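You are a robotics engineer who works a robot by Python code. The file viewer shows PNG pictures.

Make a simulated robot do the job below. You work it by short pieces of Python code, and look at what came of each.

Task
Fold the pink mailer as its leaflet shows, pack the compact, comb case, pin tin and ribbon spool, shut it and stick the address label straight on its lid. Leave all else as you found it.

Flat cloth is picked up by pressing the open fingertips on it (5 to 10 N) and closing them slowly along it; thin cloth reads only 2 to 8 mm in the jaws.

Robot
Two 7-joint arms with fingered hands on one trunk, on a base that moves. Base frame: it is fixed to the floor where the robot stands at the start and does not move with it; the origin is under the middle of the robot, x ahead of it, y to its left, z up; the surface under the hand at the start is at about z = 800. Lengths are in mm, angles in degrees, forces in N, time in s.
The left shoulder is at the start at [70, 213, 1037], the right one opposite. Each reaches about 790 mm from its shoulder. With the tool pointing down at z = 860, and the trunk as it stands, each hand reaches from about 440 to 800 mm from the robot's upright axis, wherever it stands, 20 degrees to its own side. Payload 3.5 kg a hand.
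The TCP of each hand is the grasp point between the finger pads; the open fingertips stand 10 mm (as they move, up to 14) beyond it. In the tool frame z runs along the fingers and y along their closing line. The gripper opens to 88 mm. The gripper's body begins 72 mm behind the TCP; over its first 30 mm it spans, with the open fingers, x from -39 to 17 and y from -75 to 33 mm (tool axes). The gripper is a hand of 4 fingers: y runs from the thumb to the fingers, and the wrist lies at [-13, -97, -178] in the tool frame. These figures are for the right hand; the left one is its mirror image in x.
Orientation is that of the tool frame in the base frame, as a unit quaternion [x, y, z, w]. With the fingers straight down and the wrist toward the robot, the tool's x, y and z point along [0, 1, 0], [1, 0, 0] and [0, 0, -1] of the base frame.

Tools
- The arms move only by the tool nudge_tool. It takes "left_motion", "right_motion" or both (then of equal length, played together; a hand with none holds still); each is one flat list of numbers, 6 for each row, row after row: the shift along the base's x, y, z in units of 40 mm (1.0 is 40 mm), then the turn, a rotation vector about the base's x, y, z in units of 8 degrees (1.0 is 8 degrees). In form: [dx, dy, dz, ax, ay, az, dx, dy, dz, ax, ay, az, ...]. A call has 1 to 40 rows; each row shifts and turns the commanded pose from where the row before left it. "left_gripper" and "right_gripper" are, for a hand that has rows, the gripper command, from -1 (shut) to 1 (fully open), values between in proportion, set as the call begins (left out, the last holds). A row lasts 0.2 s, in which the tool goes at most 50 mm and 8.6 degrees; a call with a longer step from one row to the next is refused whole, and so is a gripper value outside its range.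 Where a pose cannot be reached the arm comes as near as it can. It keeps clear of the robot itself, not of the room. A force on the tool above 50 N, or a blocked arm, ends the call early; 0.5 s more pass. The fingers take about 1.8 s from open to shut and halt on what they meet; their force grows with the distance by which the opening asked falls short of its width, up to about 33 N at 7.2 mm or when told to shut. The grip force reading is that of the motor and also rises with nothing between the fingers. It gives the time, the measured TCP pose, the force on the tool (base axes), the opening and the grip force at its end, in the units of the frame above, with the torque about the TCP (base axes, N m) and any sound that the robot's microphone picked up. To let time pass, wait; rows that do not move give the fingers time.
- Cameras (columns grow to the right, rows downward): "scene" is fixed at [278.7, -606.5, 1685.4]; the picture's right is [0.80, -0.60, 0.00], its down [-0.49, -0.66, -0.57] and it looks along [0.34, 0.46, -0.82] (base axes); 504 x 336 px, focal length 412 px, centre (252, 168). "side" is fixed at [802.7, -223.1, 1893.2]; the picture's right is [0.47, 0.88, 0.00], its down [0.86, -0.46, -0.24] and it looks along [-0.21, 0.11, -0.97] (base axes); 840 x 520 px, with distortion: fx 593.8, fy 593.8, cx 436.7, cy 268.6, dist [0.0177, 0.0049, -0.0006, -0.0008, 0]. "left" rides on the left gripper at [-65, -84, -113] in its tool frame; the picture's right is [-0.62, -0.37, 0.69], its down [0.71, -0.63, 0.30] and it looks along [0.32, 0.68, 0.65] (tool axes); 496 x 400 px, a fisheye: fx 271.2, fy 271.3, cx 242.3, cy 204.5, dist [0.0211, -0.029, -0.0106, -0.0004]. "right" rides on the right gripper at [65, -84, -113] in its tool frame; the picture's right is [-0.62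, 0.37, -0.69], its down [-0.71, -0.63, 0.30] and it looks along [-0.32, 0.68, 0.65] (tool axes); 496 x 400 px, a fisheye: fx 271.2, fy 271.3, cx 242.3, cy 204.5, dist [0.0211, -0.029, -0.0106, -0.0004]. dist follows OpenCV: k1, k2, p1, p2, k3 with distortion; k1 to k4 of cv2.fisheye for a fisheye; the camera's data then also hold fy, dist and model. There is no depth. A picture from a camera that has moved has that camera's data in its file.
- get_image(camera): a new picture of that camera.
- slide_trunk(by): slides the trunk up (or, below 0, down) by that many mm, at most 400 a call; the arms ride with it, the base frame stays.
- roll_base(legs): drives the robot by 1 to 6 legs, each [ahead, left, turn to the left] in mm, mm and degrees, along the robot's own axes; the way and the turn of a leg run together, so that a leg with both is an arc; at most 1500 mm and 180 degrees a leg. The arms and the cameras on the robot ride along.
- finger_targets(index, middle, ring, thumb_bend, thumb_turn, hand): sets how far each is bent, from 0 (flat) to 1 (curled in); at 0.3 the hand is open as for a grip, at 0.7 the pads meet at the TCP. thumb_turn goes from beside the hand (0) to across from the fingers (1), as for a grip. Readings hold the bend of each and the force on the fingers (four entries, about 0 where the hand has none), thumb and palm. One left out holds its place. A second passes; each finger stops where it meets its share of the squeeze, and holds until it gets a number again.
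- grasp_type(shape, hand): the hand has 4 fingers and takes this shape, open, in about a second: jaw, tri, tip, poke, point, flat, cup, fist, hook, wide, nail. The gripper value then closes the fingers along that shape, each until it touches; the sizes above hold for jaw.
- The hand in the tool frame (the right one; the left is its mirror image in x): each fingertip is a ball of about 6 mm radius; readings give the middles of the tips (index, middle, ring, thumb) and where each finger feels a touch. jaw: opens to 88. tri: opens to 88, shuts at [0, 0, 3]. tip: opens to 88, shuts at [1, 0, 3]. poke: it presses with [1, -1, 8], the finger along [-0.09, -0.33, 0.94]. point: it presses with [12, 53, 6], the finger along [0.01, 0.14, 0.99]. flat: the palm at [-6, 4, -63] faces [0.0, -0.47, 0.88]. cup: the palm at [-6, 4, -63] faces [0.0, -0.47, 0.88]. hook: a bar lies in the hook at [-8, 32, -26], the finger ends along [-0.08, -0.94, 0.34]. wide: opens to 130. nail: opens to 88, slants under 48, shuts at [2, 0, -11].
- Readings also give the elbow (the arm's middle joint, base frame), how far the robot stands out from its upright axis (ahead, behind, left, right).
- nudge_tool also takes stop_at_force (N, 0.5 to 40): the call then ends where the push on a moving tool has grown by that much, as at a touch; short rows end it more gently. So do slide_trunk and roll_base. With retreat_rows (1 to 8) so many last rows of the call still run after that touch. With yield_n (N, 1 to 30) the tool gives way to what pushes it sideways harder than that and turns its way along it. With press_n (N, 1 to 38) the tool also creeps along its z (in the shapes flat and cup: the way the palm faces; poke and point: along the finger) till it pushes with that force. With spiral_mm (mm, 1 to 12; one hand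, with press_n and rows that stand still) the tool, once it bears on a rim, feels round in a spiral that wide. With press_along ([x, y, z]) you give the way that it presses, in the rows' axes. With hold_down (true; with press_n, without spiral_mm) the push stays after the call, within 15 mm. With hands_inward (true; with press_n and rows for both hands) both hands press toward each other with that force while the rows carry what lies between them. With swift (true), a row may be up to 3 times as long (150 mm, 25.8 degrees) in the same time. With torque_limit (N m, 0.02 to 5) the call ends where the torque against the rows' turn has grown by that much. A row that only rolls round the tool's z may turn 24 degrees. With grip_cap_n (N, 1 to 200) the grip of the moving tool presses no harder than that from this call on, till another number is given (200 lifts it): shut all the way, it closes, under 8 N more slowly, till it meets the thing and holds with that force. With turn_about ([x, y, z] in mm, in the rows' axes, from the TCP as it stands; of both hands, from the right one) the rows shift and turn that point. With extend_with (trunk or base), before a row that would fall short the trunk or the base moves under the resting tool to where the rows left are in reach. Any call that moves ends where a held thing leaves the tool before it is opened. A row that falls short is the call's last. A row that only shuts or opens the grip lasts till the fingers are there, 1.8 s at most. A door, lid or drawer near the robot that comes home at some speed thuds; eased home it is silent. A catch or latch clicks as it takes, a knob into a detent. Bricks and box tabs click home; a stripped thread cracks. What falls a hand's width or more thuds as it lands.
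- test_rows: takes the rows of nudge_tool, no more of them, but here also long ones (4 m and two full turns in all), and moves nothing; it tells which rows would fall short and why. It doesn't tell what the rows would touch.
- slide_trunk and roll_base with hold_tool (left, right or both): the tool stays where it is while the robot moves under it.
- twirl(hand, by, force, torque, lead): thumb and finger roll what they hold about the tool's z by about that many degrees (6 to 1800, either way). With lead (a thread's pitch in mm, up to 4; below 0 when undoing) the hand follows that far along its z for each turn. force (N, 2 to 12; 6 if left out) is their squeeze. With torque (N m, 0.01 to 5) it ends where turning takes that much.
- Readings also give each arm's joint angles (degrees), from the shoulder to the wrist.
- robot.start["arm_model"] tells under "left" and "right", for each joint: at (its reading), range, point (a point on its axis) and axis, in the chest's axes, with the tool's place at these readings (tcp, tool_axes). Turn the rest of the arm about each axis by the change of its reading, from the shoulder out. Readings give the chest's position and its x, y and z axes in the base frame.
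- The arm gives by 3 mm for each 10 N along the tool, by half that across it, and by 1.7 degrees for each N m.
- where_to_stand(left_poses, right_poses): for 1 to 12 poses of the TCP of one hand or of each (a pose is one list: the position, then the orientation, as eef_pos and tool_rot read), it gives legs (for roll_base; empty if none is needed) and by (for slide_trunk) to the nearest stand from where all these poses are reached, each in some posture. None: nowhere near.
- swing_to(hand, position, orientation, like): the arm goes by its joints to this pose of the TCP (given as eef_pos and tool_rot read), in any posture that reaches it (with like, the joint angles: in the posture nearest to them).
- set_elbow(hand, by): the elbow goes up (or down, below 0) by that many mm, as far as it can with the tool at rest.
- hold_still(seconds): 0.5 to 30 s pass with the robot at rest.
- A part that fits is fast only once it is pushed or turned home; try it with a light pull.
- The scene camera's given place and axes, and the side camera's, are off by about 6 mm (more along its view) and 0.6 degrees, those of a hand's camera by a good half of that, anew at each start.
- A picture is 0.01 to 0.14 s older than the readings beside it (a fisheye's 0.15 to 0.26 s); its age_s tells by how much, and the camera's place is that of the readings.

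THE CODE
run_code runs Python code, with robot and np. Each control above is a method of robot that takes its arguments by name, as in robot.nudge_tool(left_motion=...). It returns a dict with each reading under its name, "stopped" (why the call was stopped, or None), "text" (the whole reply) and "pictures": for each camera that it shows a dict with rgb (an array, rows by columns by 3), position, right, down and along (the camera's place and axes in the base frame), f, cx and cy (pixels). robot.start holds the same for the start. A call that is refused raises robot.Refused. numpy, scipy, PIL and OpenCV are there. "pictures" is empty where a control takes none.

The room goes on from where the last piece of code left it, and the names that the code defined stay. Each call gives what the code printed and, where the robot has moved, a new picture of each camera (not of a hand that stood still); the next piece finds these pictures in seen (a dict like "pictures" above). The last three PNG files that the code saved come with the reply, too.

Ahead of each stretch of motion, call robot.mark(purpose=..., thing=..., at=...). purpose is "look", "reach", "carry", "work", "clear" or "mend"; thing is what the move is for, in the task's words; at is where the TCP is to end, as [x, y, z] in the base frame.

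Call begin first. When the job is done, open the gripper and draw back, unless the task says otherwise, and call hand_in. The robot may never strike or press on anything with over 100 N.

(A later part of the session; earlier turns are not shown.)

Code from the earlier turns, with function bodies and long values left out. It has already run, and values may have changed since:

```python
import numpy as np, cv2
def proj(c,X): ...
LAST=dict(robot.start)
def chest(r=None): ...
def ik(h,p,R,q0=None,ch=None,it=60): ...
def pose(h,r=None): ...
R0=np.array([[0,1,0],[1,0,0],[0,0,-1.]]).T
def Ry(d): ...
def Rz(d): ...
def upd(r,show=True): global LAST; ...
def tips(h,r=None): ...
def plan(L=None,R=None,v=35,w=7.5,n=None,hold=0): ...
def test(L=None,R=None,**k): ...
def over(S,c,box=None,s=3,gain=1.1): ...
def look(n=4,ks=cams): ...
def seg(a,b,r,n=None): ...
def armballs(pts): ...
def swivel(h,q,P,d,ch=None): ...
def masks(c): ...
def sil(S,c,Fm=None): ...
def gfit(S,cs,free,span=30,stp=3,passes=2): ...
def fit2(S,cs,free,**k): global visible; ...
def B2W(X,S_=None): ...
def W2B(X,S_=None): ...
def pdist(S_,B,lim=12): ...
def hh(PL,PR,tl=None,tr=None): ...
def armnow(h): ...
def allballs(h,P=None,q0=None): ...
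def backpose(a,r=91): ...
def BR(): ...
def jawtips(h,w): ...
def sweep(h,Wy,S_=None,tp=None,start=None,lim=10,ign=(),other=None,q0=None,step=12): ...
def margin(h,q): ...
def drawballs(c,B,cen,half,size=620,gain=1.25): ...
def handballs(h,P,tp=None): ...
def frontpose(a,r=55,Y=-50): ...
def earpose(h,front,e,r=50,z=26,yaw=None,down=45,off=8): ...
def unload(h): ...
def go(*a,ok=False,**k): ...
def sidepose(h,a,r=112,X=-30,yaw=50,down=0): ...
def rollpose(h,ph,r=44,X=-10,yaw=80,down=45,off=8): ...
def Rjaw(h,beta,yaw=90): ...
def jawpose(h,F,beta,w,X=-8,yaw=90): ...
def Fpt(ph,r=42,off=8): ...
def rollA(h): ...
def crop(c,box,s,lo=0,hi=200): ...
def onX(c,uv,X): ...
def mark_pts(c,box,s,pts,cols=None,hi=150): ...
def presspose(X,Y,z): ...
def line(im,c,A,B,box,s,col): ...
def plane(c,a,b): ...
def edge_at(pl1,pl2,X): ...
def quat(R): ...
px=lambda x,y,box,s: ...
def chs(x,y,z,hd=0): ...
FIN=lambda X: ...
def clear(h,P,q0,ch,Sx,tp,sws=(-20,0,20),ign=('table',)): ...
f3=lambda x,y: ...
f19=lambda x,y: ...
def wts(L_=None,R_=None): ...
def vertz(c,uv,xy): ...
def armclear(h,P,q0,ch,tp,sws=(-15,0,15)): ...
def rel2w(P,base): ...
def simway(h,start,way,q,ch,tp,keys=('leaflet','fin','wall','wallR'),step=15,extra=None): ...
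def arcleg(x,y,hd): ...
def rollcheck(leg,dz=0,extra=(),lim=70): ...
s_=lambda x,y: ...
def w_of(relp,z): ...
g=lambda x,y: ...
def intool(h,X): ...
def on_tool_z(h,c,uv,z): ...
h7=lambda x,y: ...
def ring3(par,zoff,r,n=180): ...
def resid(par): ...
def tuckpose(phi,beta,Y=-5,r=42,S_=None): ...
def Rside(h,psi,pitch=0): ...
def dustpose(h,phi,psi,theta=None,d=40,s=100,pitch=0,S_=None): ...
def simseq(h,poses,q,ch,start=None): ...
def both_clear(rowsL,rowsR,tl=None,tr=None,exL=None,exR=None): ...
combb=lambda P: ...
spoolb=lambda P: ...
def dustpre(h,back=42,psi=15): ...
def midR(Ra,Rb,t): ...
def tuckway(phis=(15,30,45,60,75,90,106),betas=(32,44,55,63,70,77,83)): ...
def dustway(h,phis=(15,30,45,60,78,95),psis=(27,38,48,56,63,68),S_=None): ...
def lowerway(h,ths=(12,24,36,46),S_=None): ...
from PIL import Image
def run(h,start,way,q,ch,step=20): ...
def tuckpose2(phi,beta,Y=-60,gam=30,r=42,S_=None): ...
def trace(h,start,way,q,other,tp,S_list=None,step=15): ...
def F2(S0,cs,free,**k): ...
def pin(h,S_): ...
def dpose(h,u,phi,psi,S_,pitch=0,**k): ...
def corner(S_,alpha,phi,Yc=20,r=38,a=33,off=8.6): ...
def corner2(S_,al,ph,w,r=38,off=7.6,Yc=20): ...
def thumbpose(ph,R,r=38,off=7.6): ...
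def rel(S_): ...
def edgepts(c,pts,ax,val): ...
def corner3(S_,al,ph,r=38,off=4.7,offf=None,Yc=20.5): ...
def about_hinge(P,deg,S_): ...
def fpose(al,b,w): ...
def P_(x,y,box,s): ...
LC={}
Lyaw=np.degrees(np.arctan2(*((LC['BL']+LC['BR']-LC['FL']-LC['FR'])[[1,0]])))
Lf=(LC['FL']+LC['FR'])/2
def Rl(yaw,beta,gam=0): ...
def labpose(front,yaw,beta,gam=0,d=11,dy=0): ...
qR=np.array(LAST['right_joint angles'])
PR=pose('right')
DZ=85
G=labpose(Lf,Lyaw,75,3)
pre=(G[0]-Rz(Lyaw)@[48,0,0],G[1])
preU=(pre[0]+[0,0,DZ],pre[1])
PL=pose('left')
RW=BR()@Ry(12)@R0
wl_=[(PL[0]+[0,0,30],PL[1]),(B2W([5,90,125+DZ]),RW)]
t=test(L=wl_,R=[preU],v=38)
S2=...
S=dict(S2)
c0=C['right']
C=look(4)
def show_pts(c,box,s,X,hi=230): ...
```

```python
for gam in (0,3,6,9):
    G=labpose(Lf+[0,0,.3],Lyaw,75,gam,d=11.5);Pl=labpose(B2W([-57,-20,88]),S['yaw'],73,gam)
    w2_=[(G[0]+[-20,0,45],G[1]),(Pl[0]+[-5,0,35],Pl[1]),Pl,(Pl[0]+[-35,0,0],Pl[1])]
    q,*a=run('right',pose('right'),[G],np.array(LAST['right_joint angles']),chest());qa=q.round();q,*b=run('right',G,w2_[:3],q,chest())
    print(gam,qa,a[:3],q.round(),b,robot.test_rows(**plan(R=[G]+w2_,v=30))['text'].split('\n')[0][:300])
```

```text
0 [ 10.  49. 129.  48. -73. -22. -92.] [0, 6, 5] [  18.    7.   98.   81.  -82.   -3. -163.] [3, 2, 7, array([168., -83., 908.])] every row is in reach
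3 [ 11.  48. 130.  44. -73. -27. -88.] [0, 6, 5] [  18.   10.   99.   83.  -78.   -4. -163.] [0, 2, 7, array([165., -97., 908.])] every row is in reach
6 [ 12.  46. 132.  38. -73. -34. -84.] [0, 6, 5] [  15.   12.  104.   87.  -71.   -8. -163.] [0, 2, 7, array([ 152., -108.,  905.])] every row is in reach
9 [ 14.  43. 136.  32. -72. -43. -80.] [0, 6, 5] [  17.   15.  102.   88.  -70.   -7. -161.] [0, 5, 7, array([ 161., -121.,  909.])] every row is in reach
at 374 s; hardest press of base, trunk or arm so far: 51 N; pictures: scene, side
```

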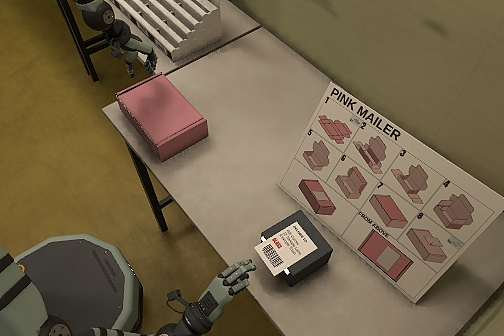

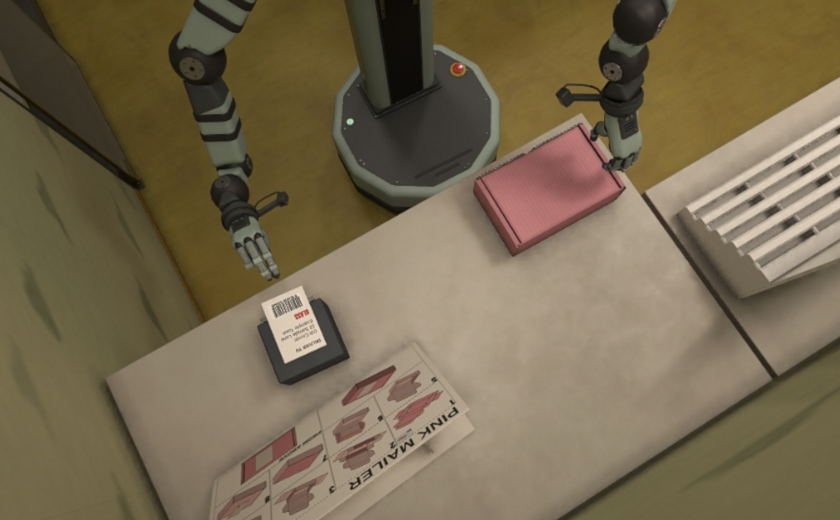

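```python
G=labpose(Lf+[0,0,.3],Lyaw,75,3,d=12)
go(R=[G],v=16,rg=22)
upd(robot.nudge_tool(right_motion=[0.]*6,right_gripper=-1,grip_cap_n=12))
print(LAST['right_fingertips'],LAST['right_touch'],LAST['right_moment'],tips('right').round(1))
C=look(4)
Image.fromarray(show_pts(C['right'],(90,130,360,400),5,list(LC.values()),150)).save('a.png')
Image.fromarray(show_pts(C['side'],(235,255,360,395),9,list(LC.values()))).save('b.png')
Image.fromarray(show_pts(C['scene'],(225,195,345,305),10,list(LC.values()))).save('c.png')
```

```text
t 375.5 stopped: None
    right joints allow a turn about the tool's z of: [110.0, -90.0] | hardest press of base, trunk or arm so far: 51 N | stops so far: 1
   left [546.6 245.  925.5] F [-1.1  0.3  0.1] w 39.6 ff [0.1, 0.0, 0.0, 0.1, 0.0, 0.0] q [98, 25, 78, 90, 71, 15, -26]
   right [ 504.4 -367.5  875.8] F [-0.8  0.2 -0.9] w 22.3 ff [0.0, 0.0, 0.0, 0.1, 0.1, 0.1] q [11, 48, 129, 43, -74, -27, -86]
t 377.2 stopped: None
    right joints allow a turn about the tool's z of: [110.0, -90.0] | hardest press of base, trunk or arm so far: 51 N | stops so far: 1
   left [546.3 244.9 925.7] F [1.  0.2 0.3] w 39.6 ff [0.0, 0.0, 0.2, 0.0, 0.0, 0.0] q [98, 25, 78, 90, 71, 15, -26]
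   right [ 504.5 -368.5  878.1] F [ 2.  -0.6  4.1] w 0.0 ff [9.3, 3.5, 0.1, 0.1, 9.5, 0.0] q [11, 48, 129, 43, -74, -27, -87]
[[8.9, 2.7, 4.0], [-8.4, 2.6, 1.1], [-20.3, -6.6, -49.9], [0.3, -4.5, 2.0]] [[9.0, 0.8, 4.6], [-7.2, -1.4, 2.9], None, [0.2, -1.8, 1.8]] [0.04, -0.05, 0.02] [[ 509.1 -359.6  879.7]
 [ 506.2 -376.9  880.4]
 [ 454.4 -388.4  884.4]
 [ 505.3 -368.2  873.2]]
at 377 s; hardest press of base, trunk or arm so far: 51 N; pictures: scene, right, side, a.png, b.png, c.png
```

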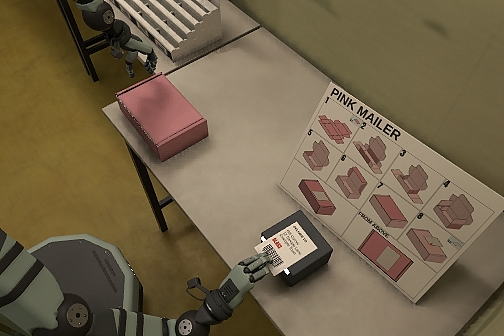

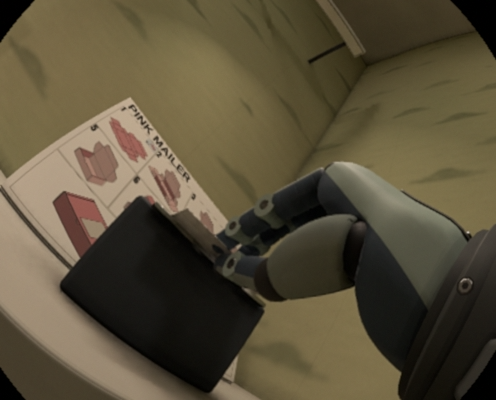

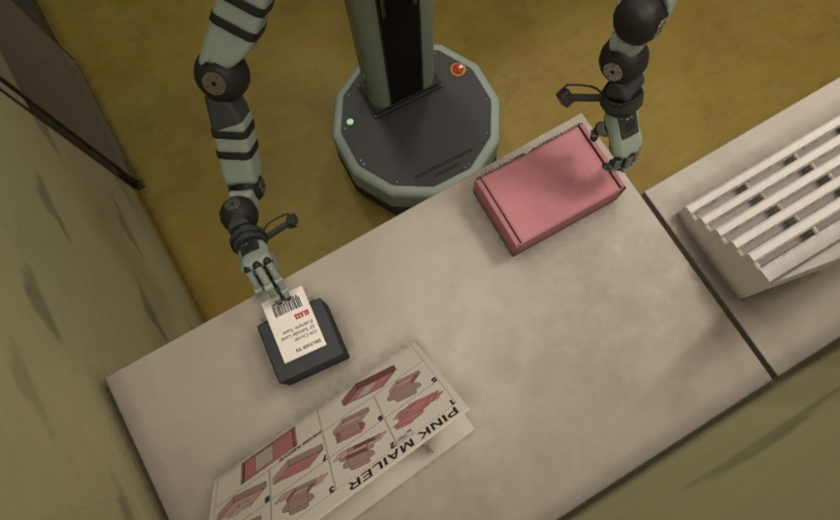

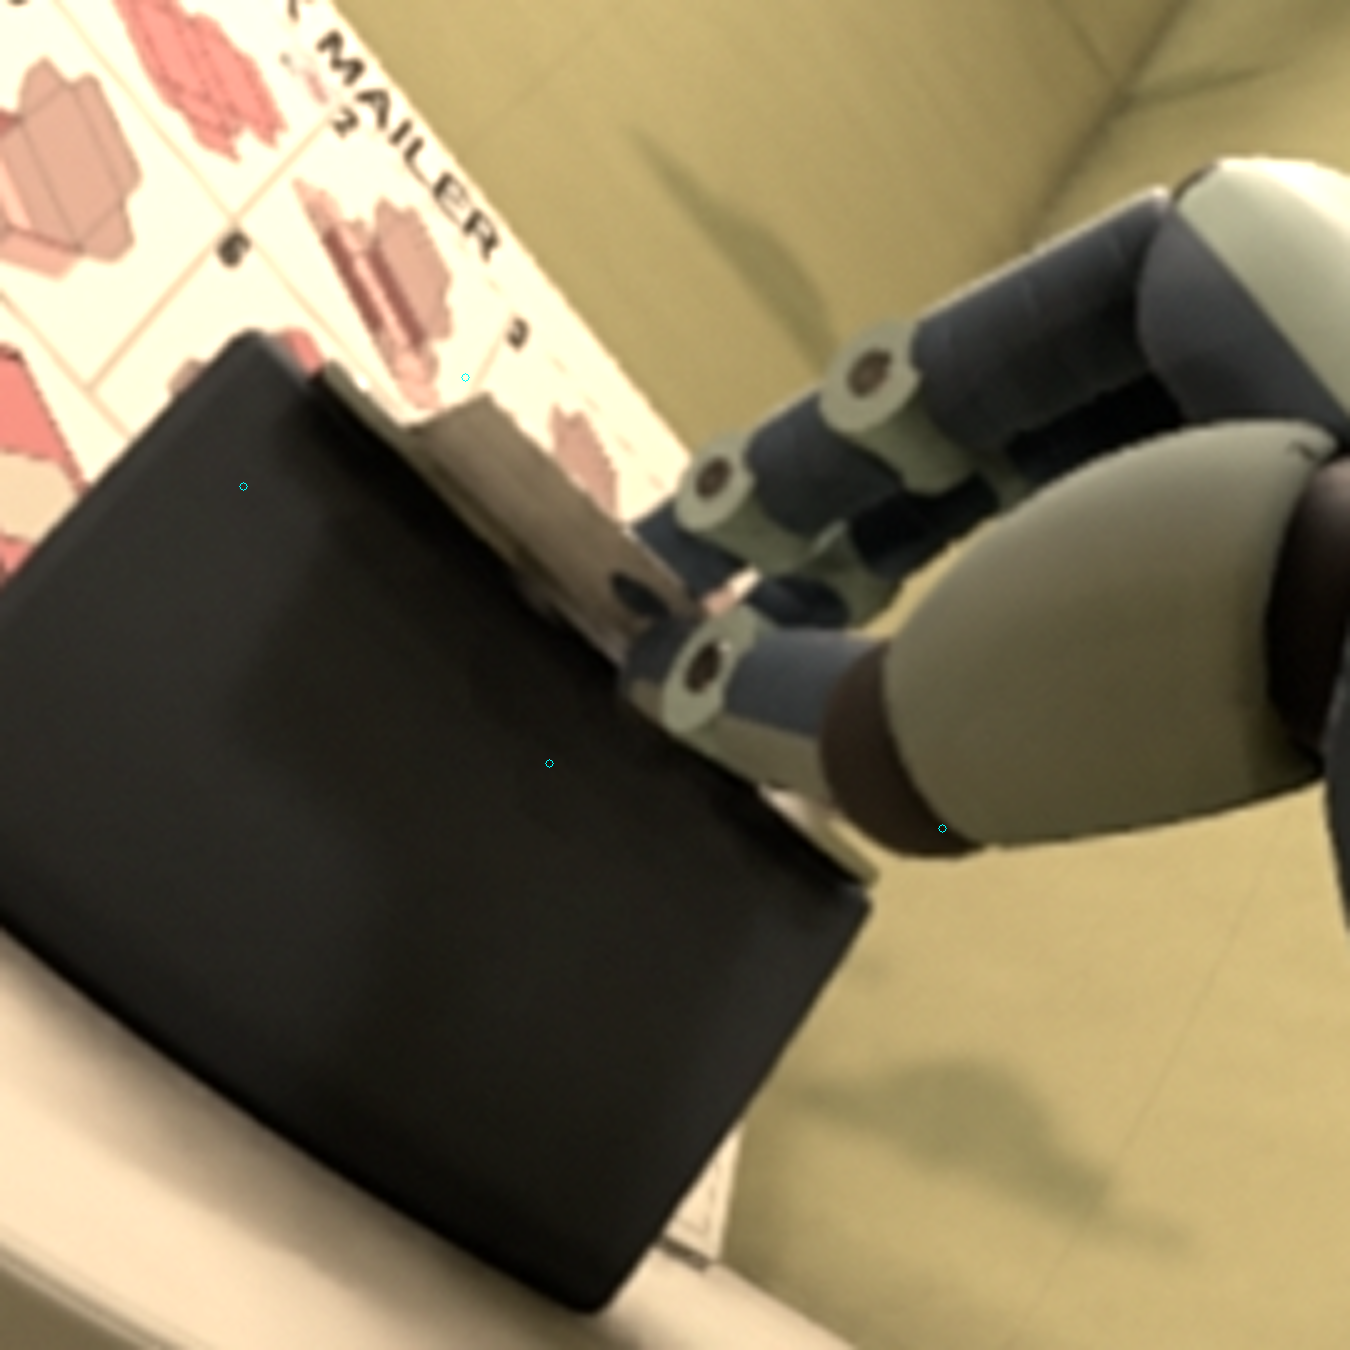

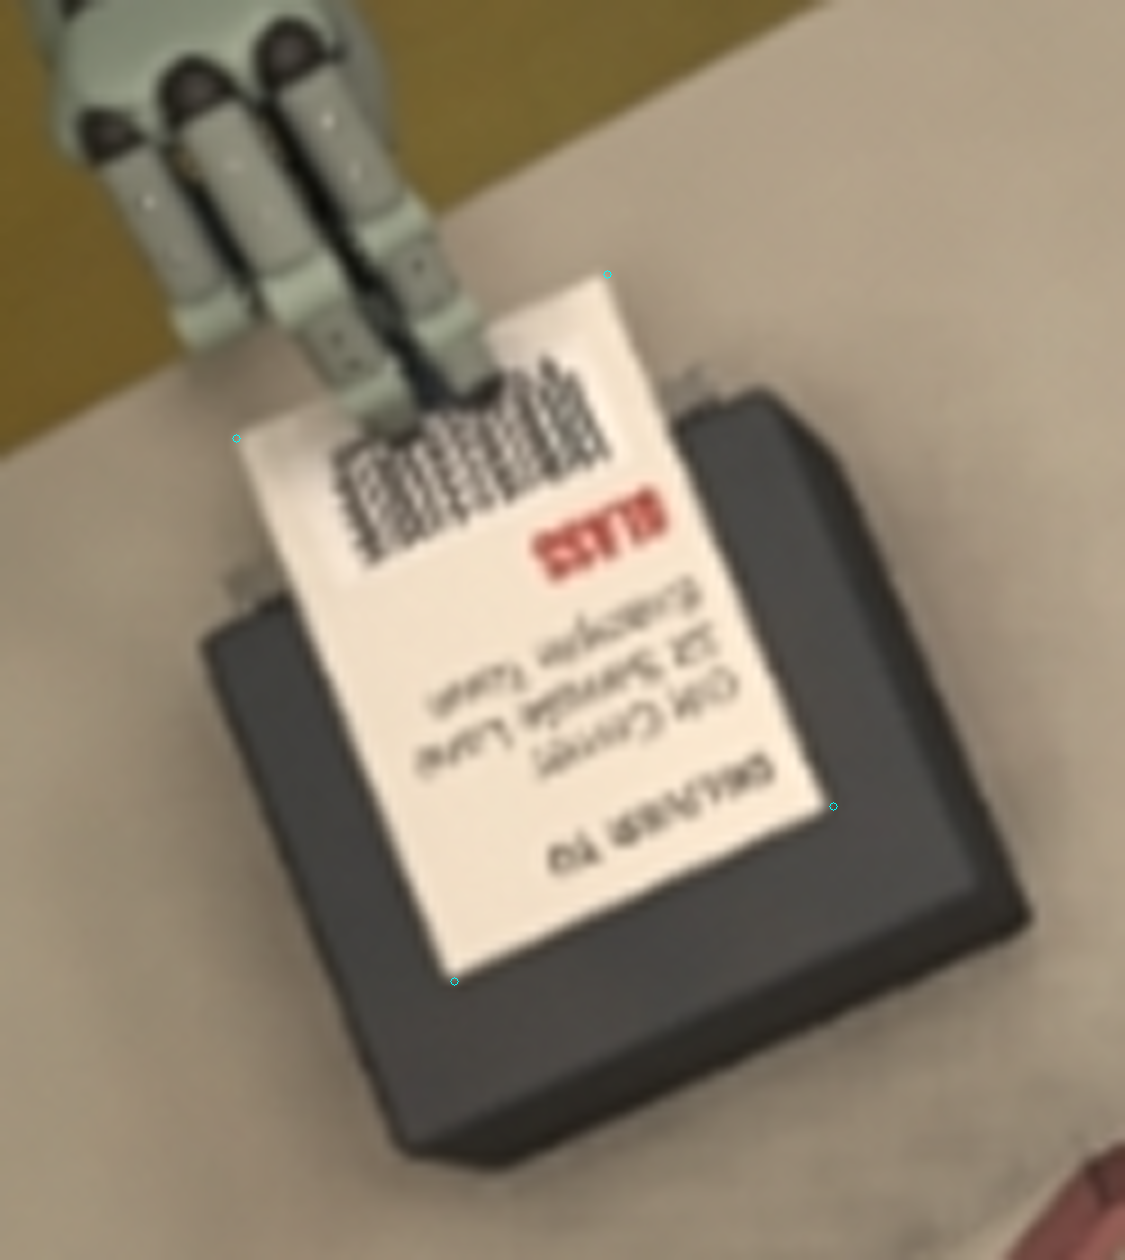

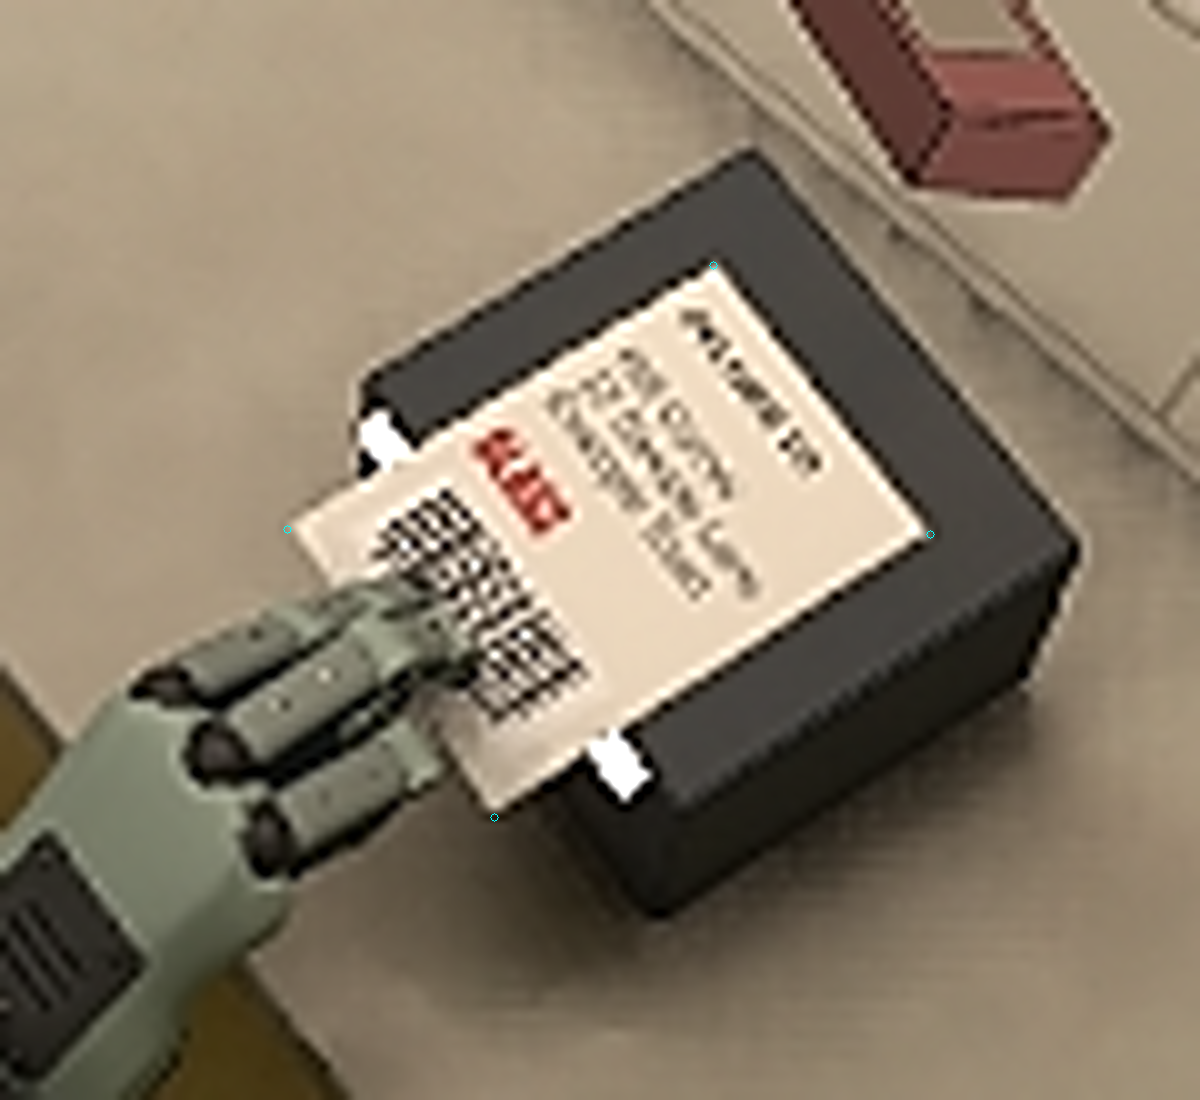

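```python
pG,RG_=pose('right');LABin={k:RG_.T@(v-pG) for k,v in LC.items()}
robot.mark(purpose='carry',thing='address label',at=labpose(B2W([-57,-20,88]),S['yaw'],75,3)[0].round().tolist())
ax=Rz(Lyaw)@[1,0,0]
go(R=[(pG+[0,0,8]-ax*3,RG_),(pG+[0,0,22]-ax*18,RG_)],n=5,stop_at_force=14)
print(LAST['right_fingertips'],LAST['right_touch'],LAST['right_moment'])
C=look(4)
def labpts(): p,R=pose('right');return [p+R@v for v in LABin.values()]
Image.fromarray(show_pts(C['right'],(90,130,360,400),5,labpts(),150)).save('a.png')
Image.fromarray(show_pts(C['side'],(235,255,360,395),9,labpts())).save('b.png')
Image.fromarray(show_pts(C['scene'],(225,195,345,305),10,labpts())).save('c.png')
```

```text
t 378.8 stopped: None
    right joints allow a turn about the tool's z of: [100.0, -90.0] | hardest press of base, trunk or arm so far: 51 N | stops so far: 1
   left [546.4 244.9 925.7] F [-0.1 -0.1  0.6] w 39.6 ff [0.0, 0.0, 0.0, 0.0, 0.0, 0.1] q [98, 25, 78, 90, 71, 15, -26]
   right [ 487.6 -366.8  897.6] F [0.5 0.9 0.8] w 0.0 ff [5.9, 4.7, 0.0, 0.1, 10.6, 0.0] q [6, 57, 125, 57, -76, -19, -90]
[[8.9, 2.2, 2.3], [-6.9, 3.5, 2.6], [-20.8, -4.8, -54.3], [0.3, -4.5, 2.0]] [[7.8, -2.5, 3.6], [-7.8, -0.5, 3.3], None, [0.8, -1.5, 1.6]] [-0.02, -0.03, 0.01]
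at 379 s; hardest press of base, trunk or arm so far: 51 N; pictures: scene, right, side, a.png, b.png, c.png
```

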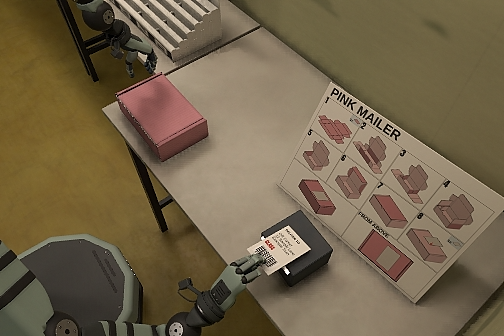

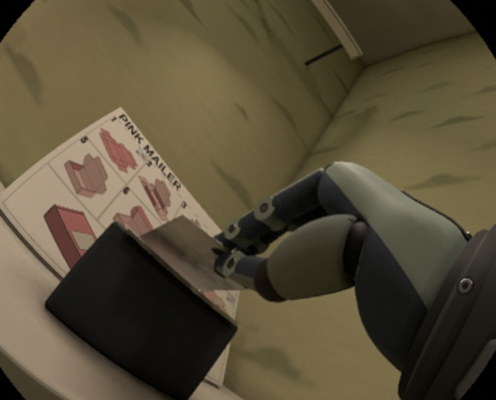

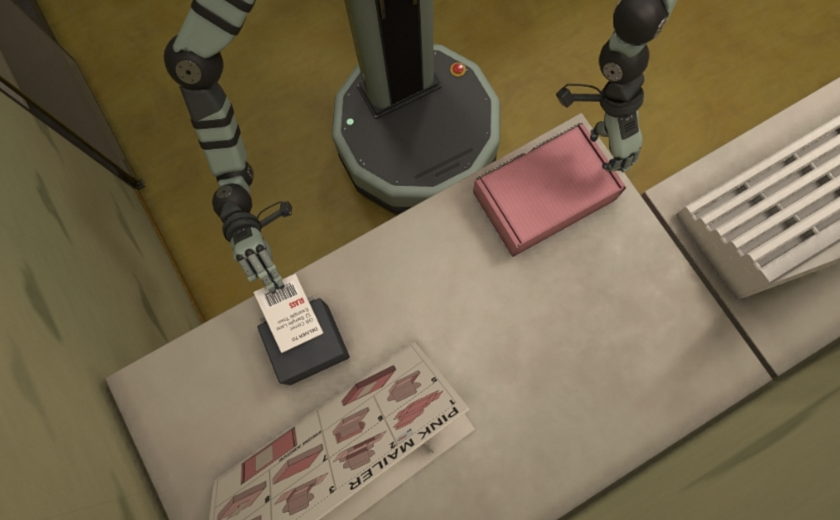

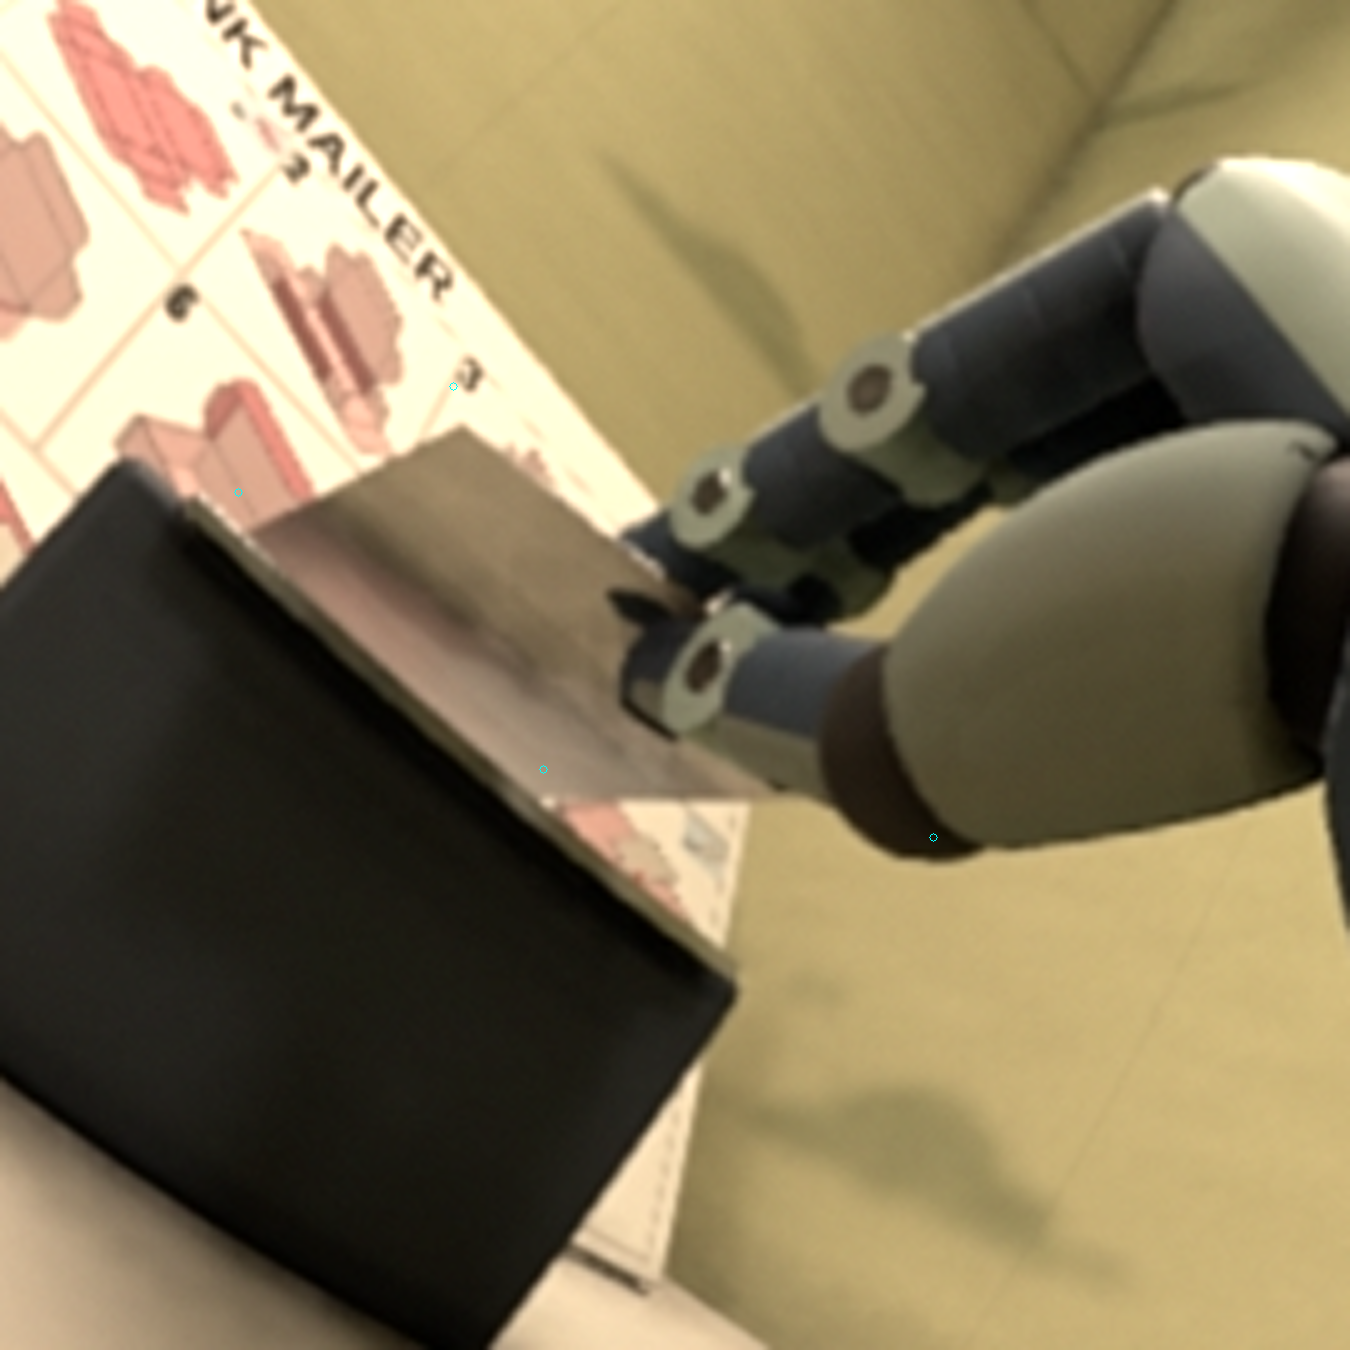

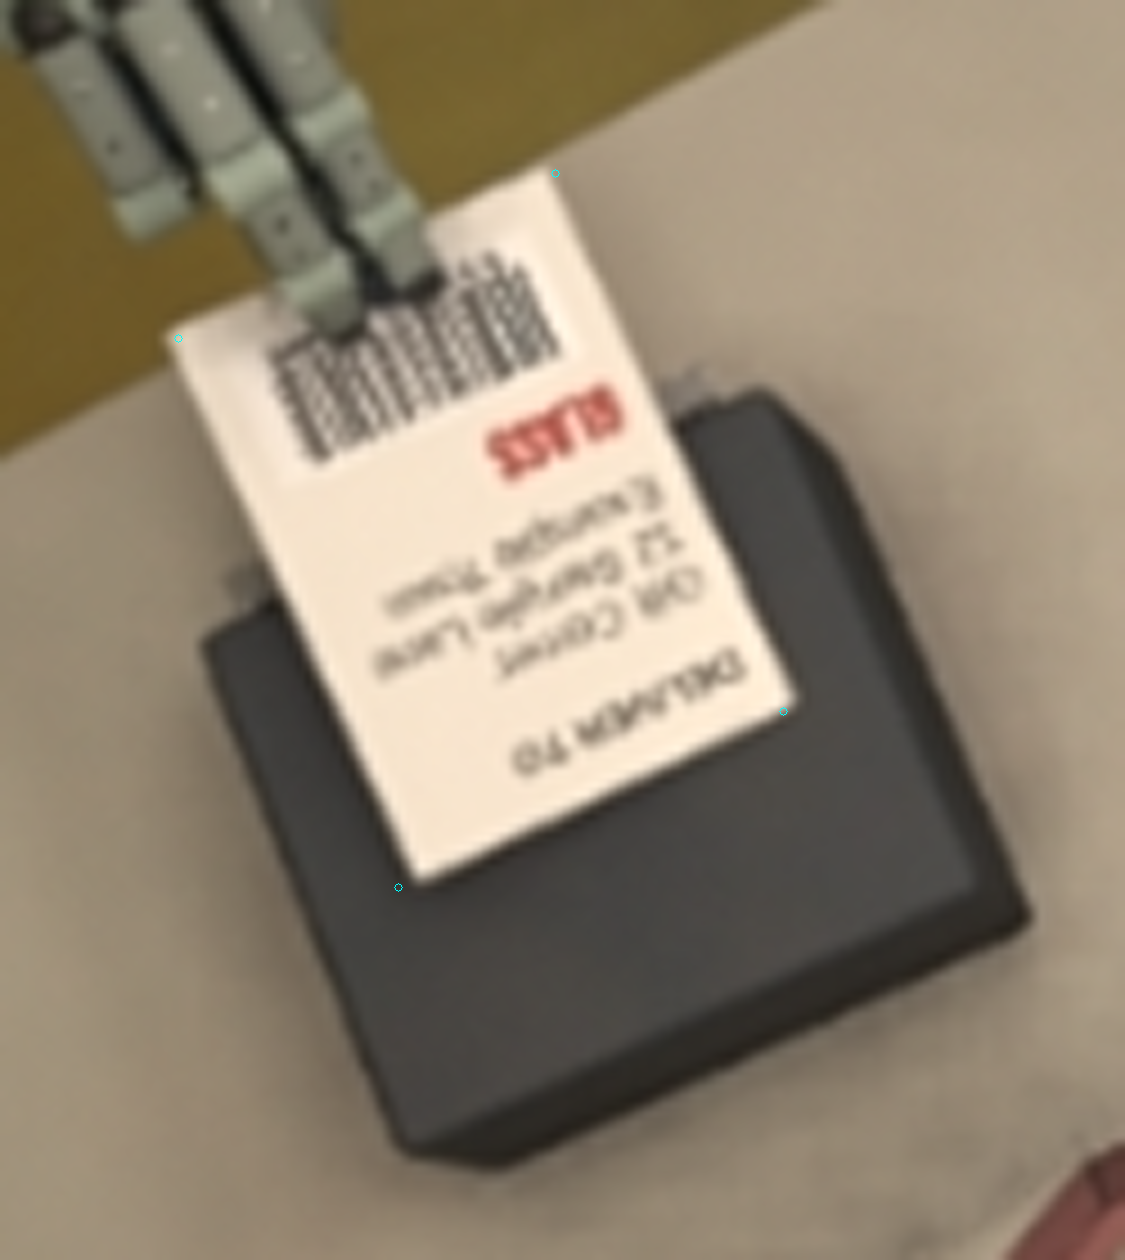

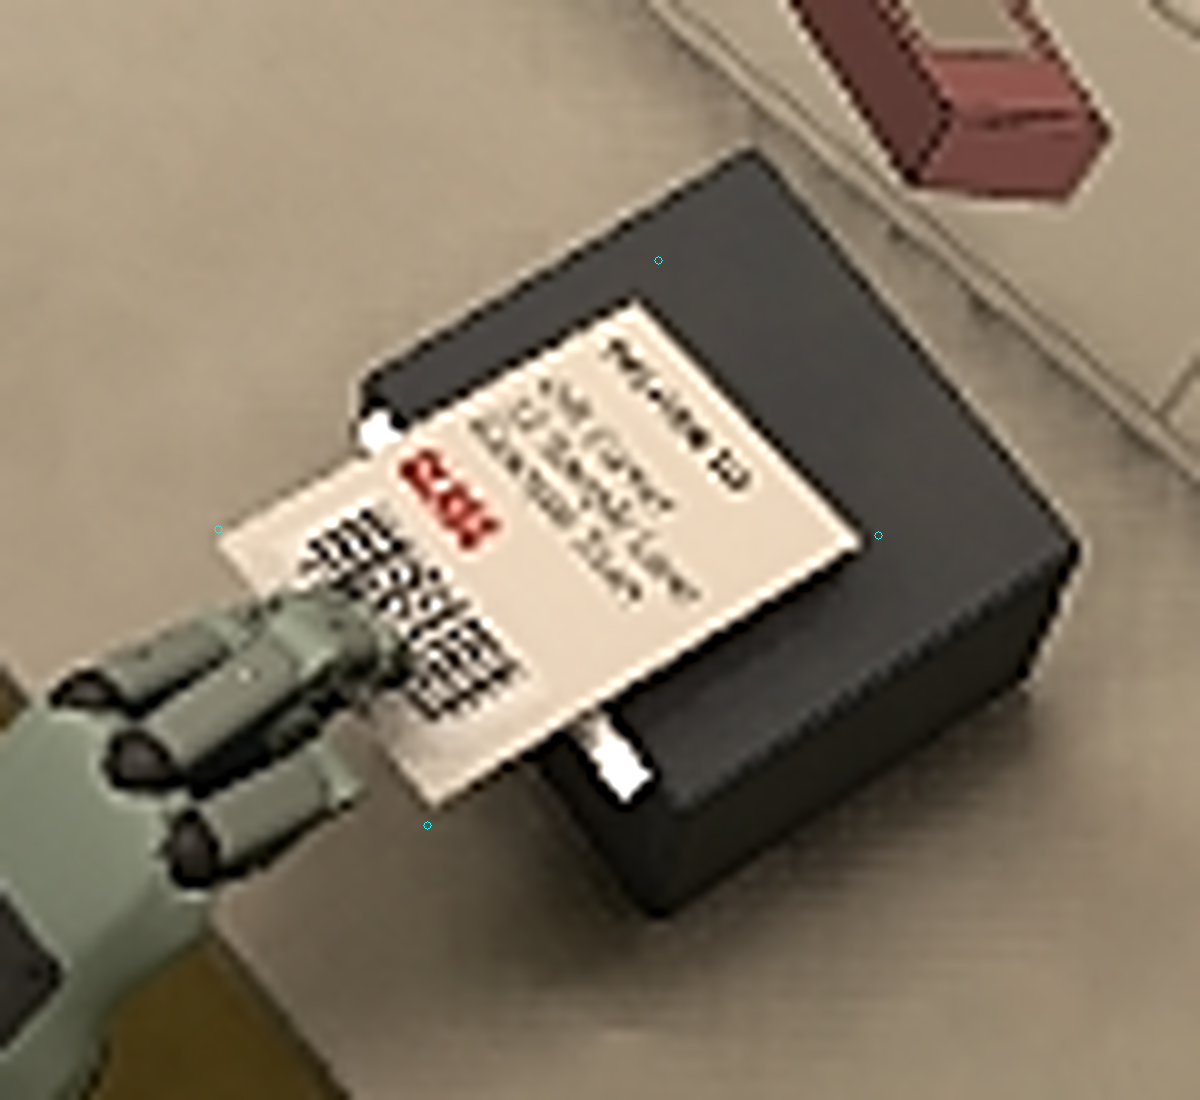

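```python
p,R=pose('right')
Ph=labpose(B2W([-57,-20,128]),S['yaw'],76,3,d=12)
way=[(p+[-8,4,32],R),(p+[-6,70,48],R),(Ph[0]+[0,-70,12],Ph[1]),Ph]
t=test(R=way,v=32);assert 'every row' in t
LB=np.r_[handballs('left',pose('left')),armballs(ik('left',*pose('left'))[3])]
sweep('right',way,other=LB,lim=15)
go(R=way,v=32)
print(LAST['right_fingertips'],LAST['right_touch'])
C=look(4)
Image.fromarray(show_pts(C['left'],(226,0,496,300),4,labpts(),230)).save('a.png')
Image.fromarray(show_pts(C['side'],(455,105,640,265),7,labpts())).save('b.png')
Image.fromarray(show_pts(C['scene'],(105,60,225,170),10,labpts())).save('c.png')
```

```text
18 rows: every row is in reach
right fingertips at the last pose, as now bent (base frame): [[495.0, 143.0, 934.0], [496.0, 127.0, 936.0], [439.0, 109.0, 943.0], [493.0, 134.0, 928.0]]
right q [16, 11, 104, 92, -73, -7, -170] {}
t 383.6 stopped: None
    right joints allow a turn about the tool's z of: [30.0, -10.0] | hardest press of base, trunk or arm so far: 51 N | stops so far: 1
   left [546.2 246.6 926.9] F [0.3 0.  0.7] w 39.6 ff [0.1, 0.1, 0.0, 0.1, 0.0, 0.0] q [98, 25, 78, 90, 71, 15, -26]
   right [491.6 132.6 932.7] F [ 1.7 -0.4 -0.3] w 0.0 ff [6.2, 4.9, 0.0, 0.1, 11.2, 0.0] q [15, 11, 105, 93, -72, -8, -171]
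[[7.8, 1.2, 4.3], [-6.6, 4.3, 3.2], [-20.8, -4.8, -54.3], [0.3, -4.5, 2.0]] [[6.2, -0.7, 2.3], [-7.2, -0.5, 2.0], None, [1.2, -0.9, 1.1]]
at 384 s; hardest press of base, trunk or arm so far: 51 N; pictures: scene, right, side, a.png, b.png, c.png
```

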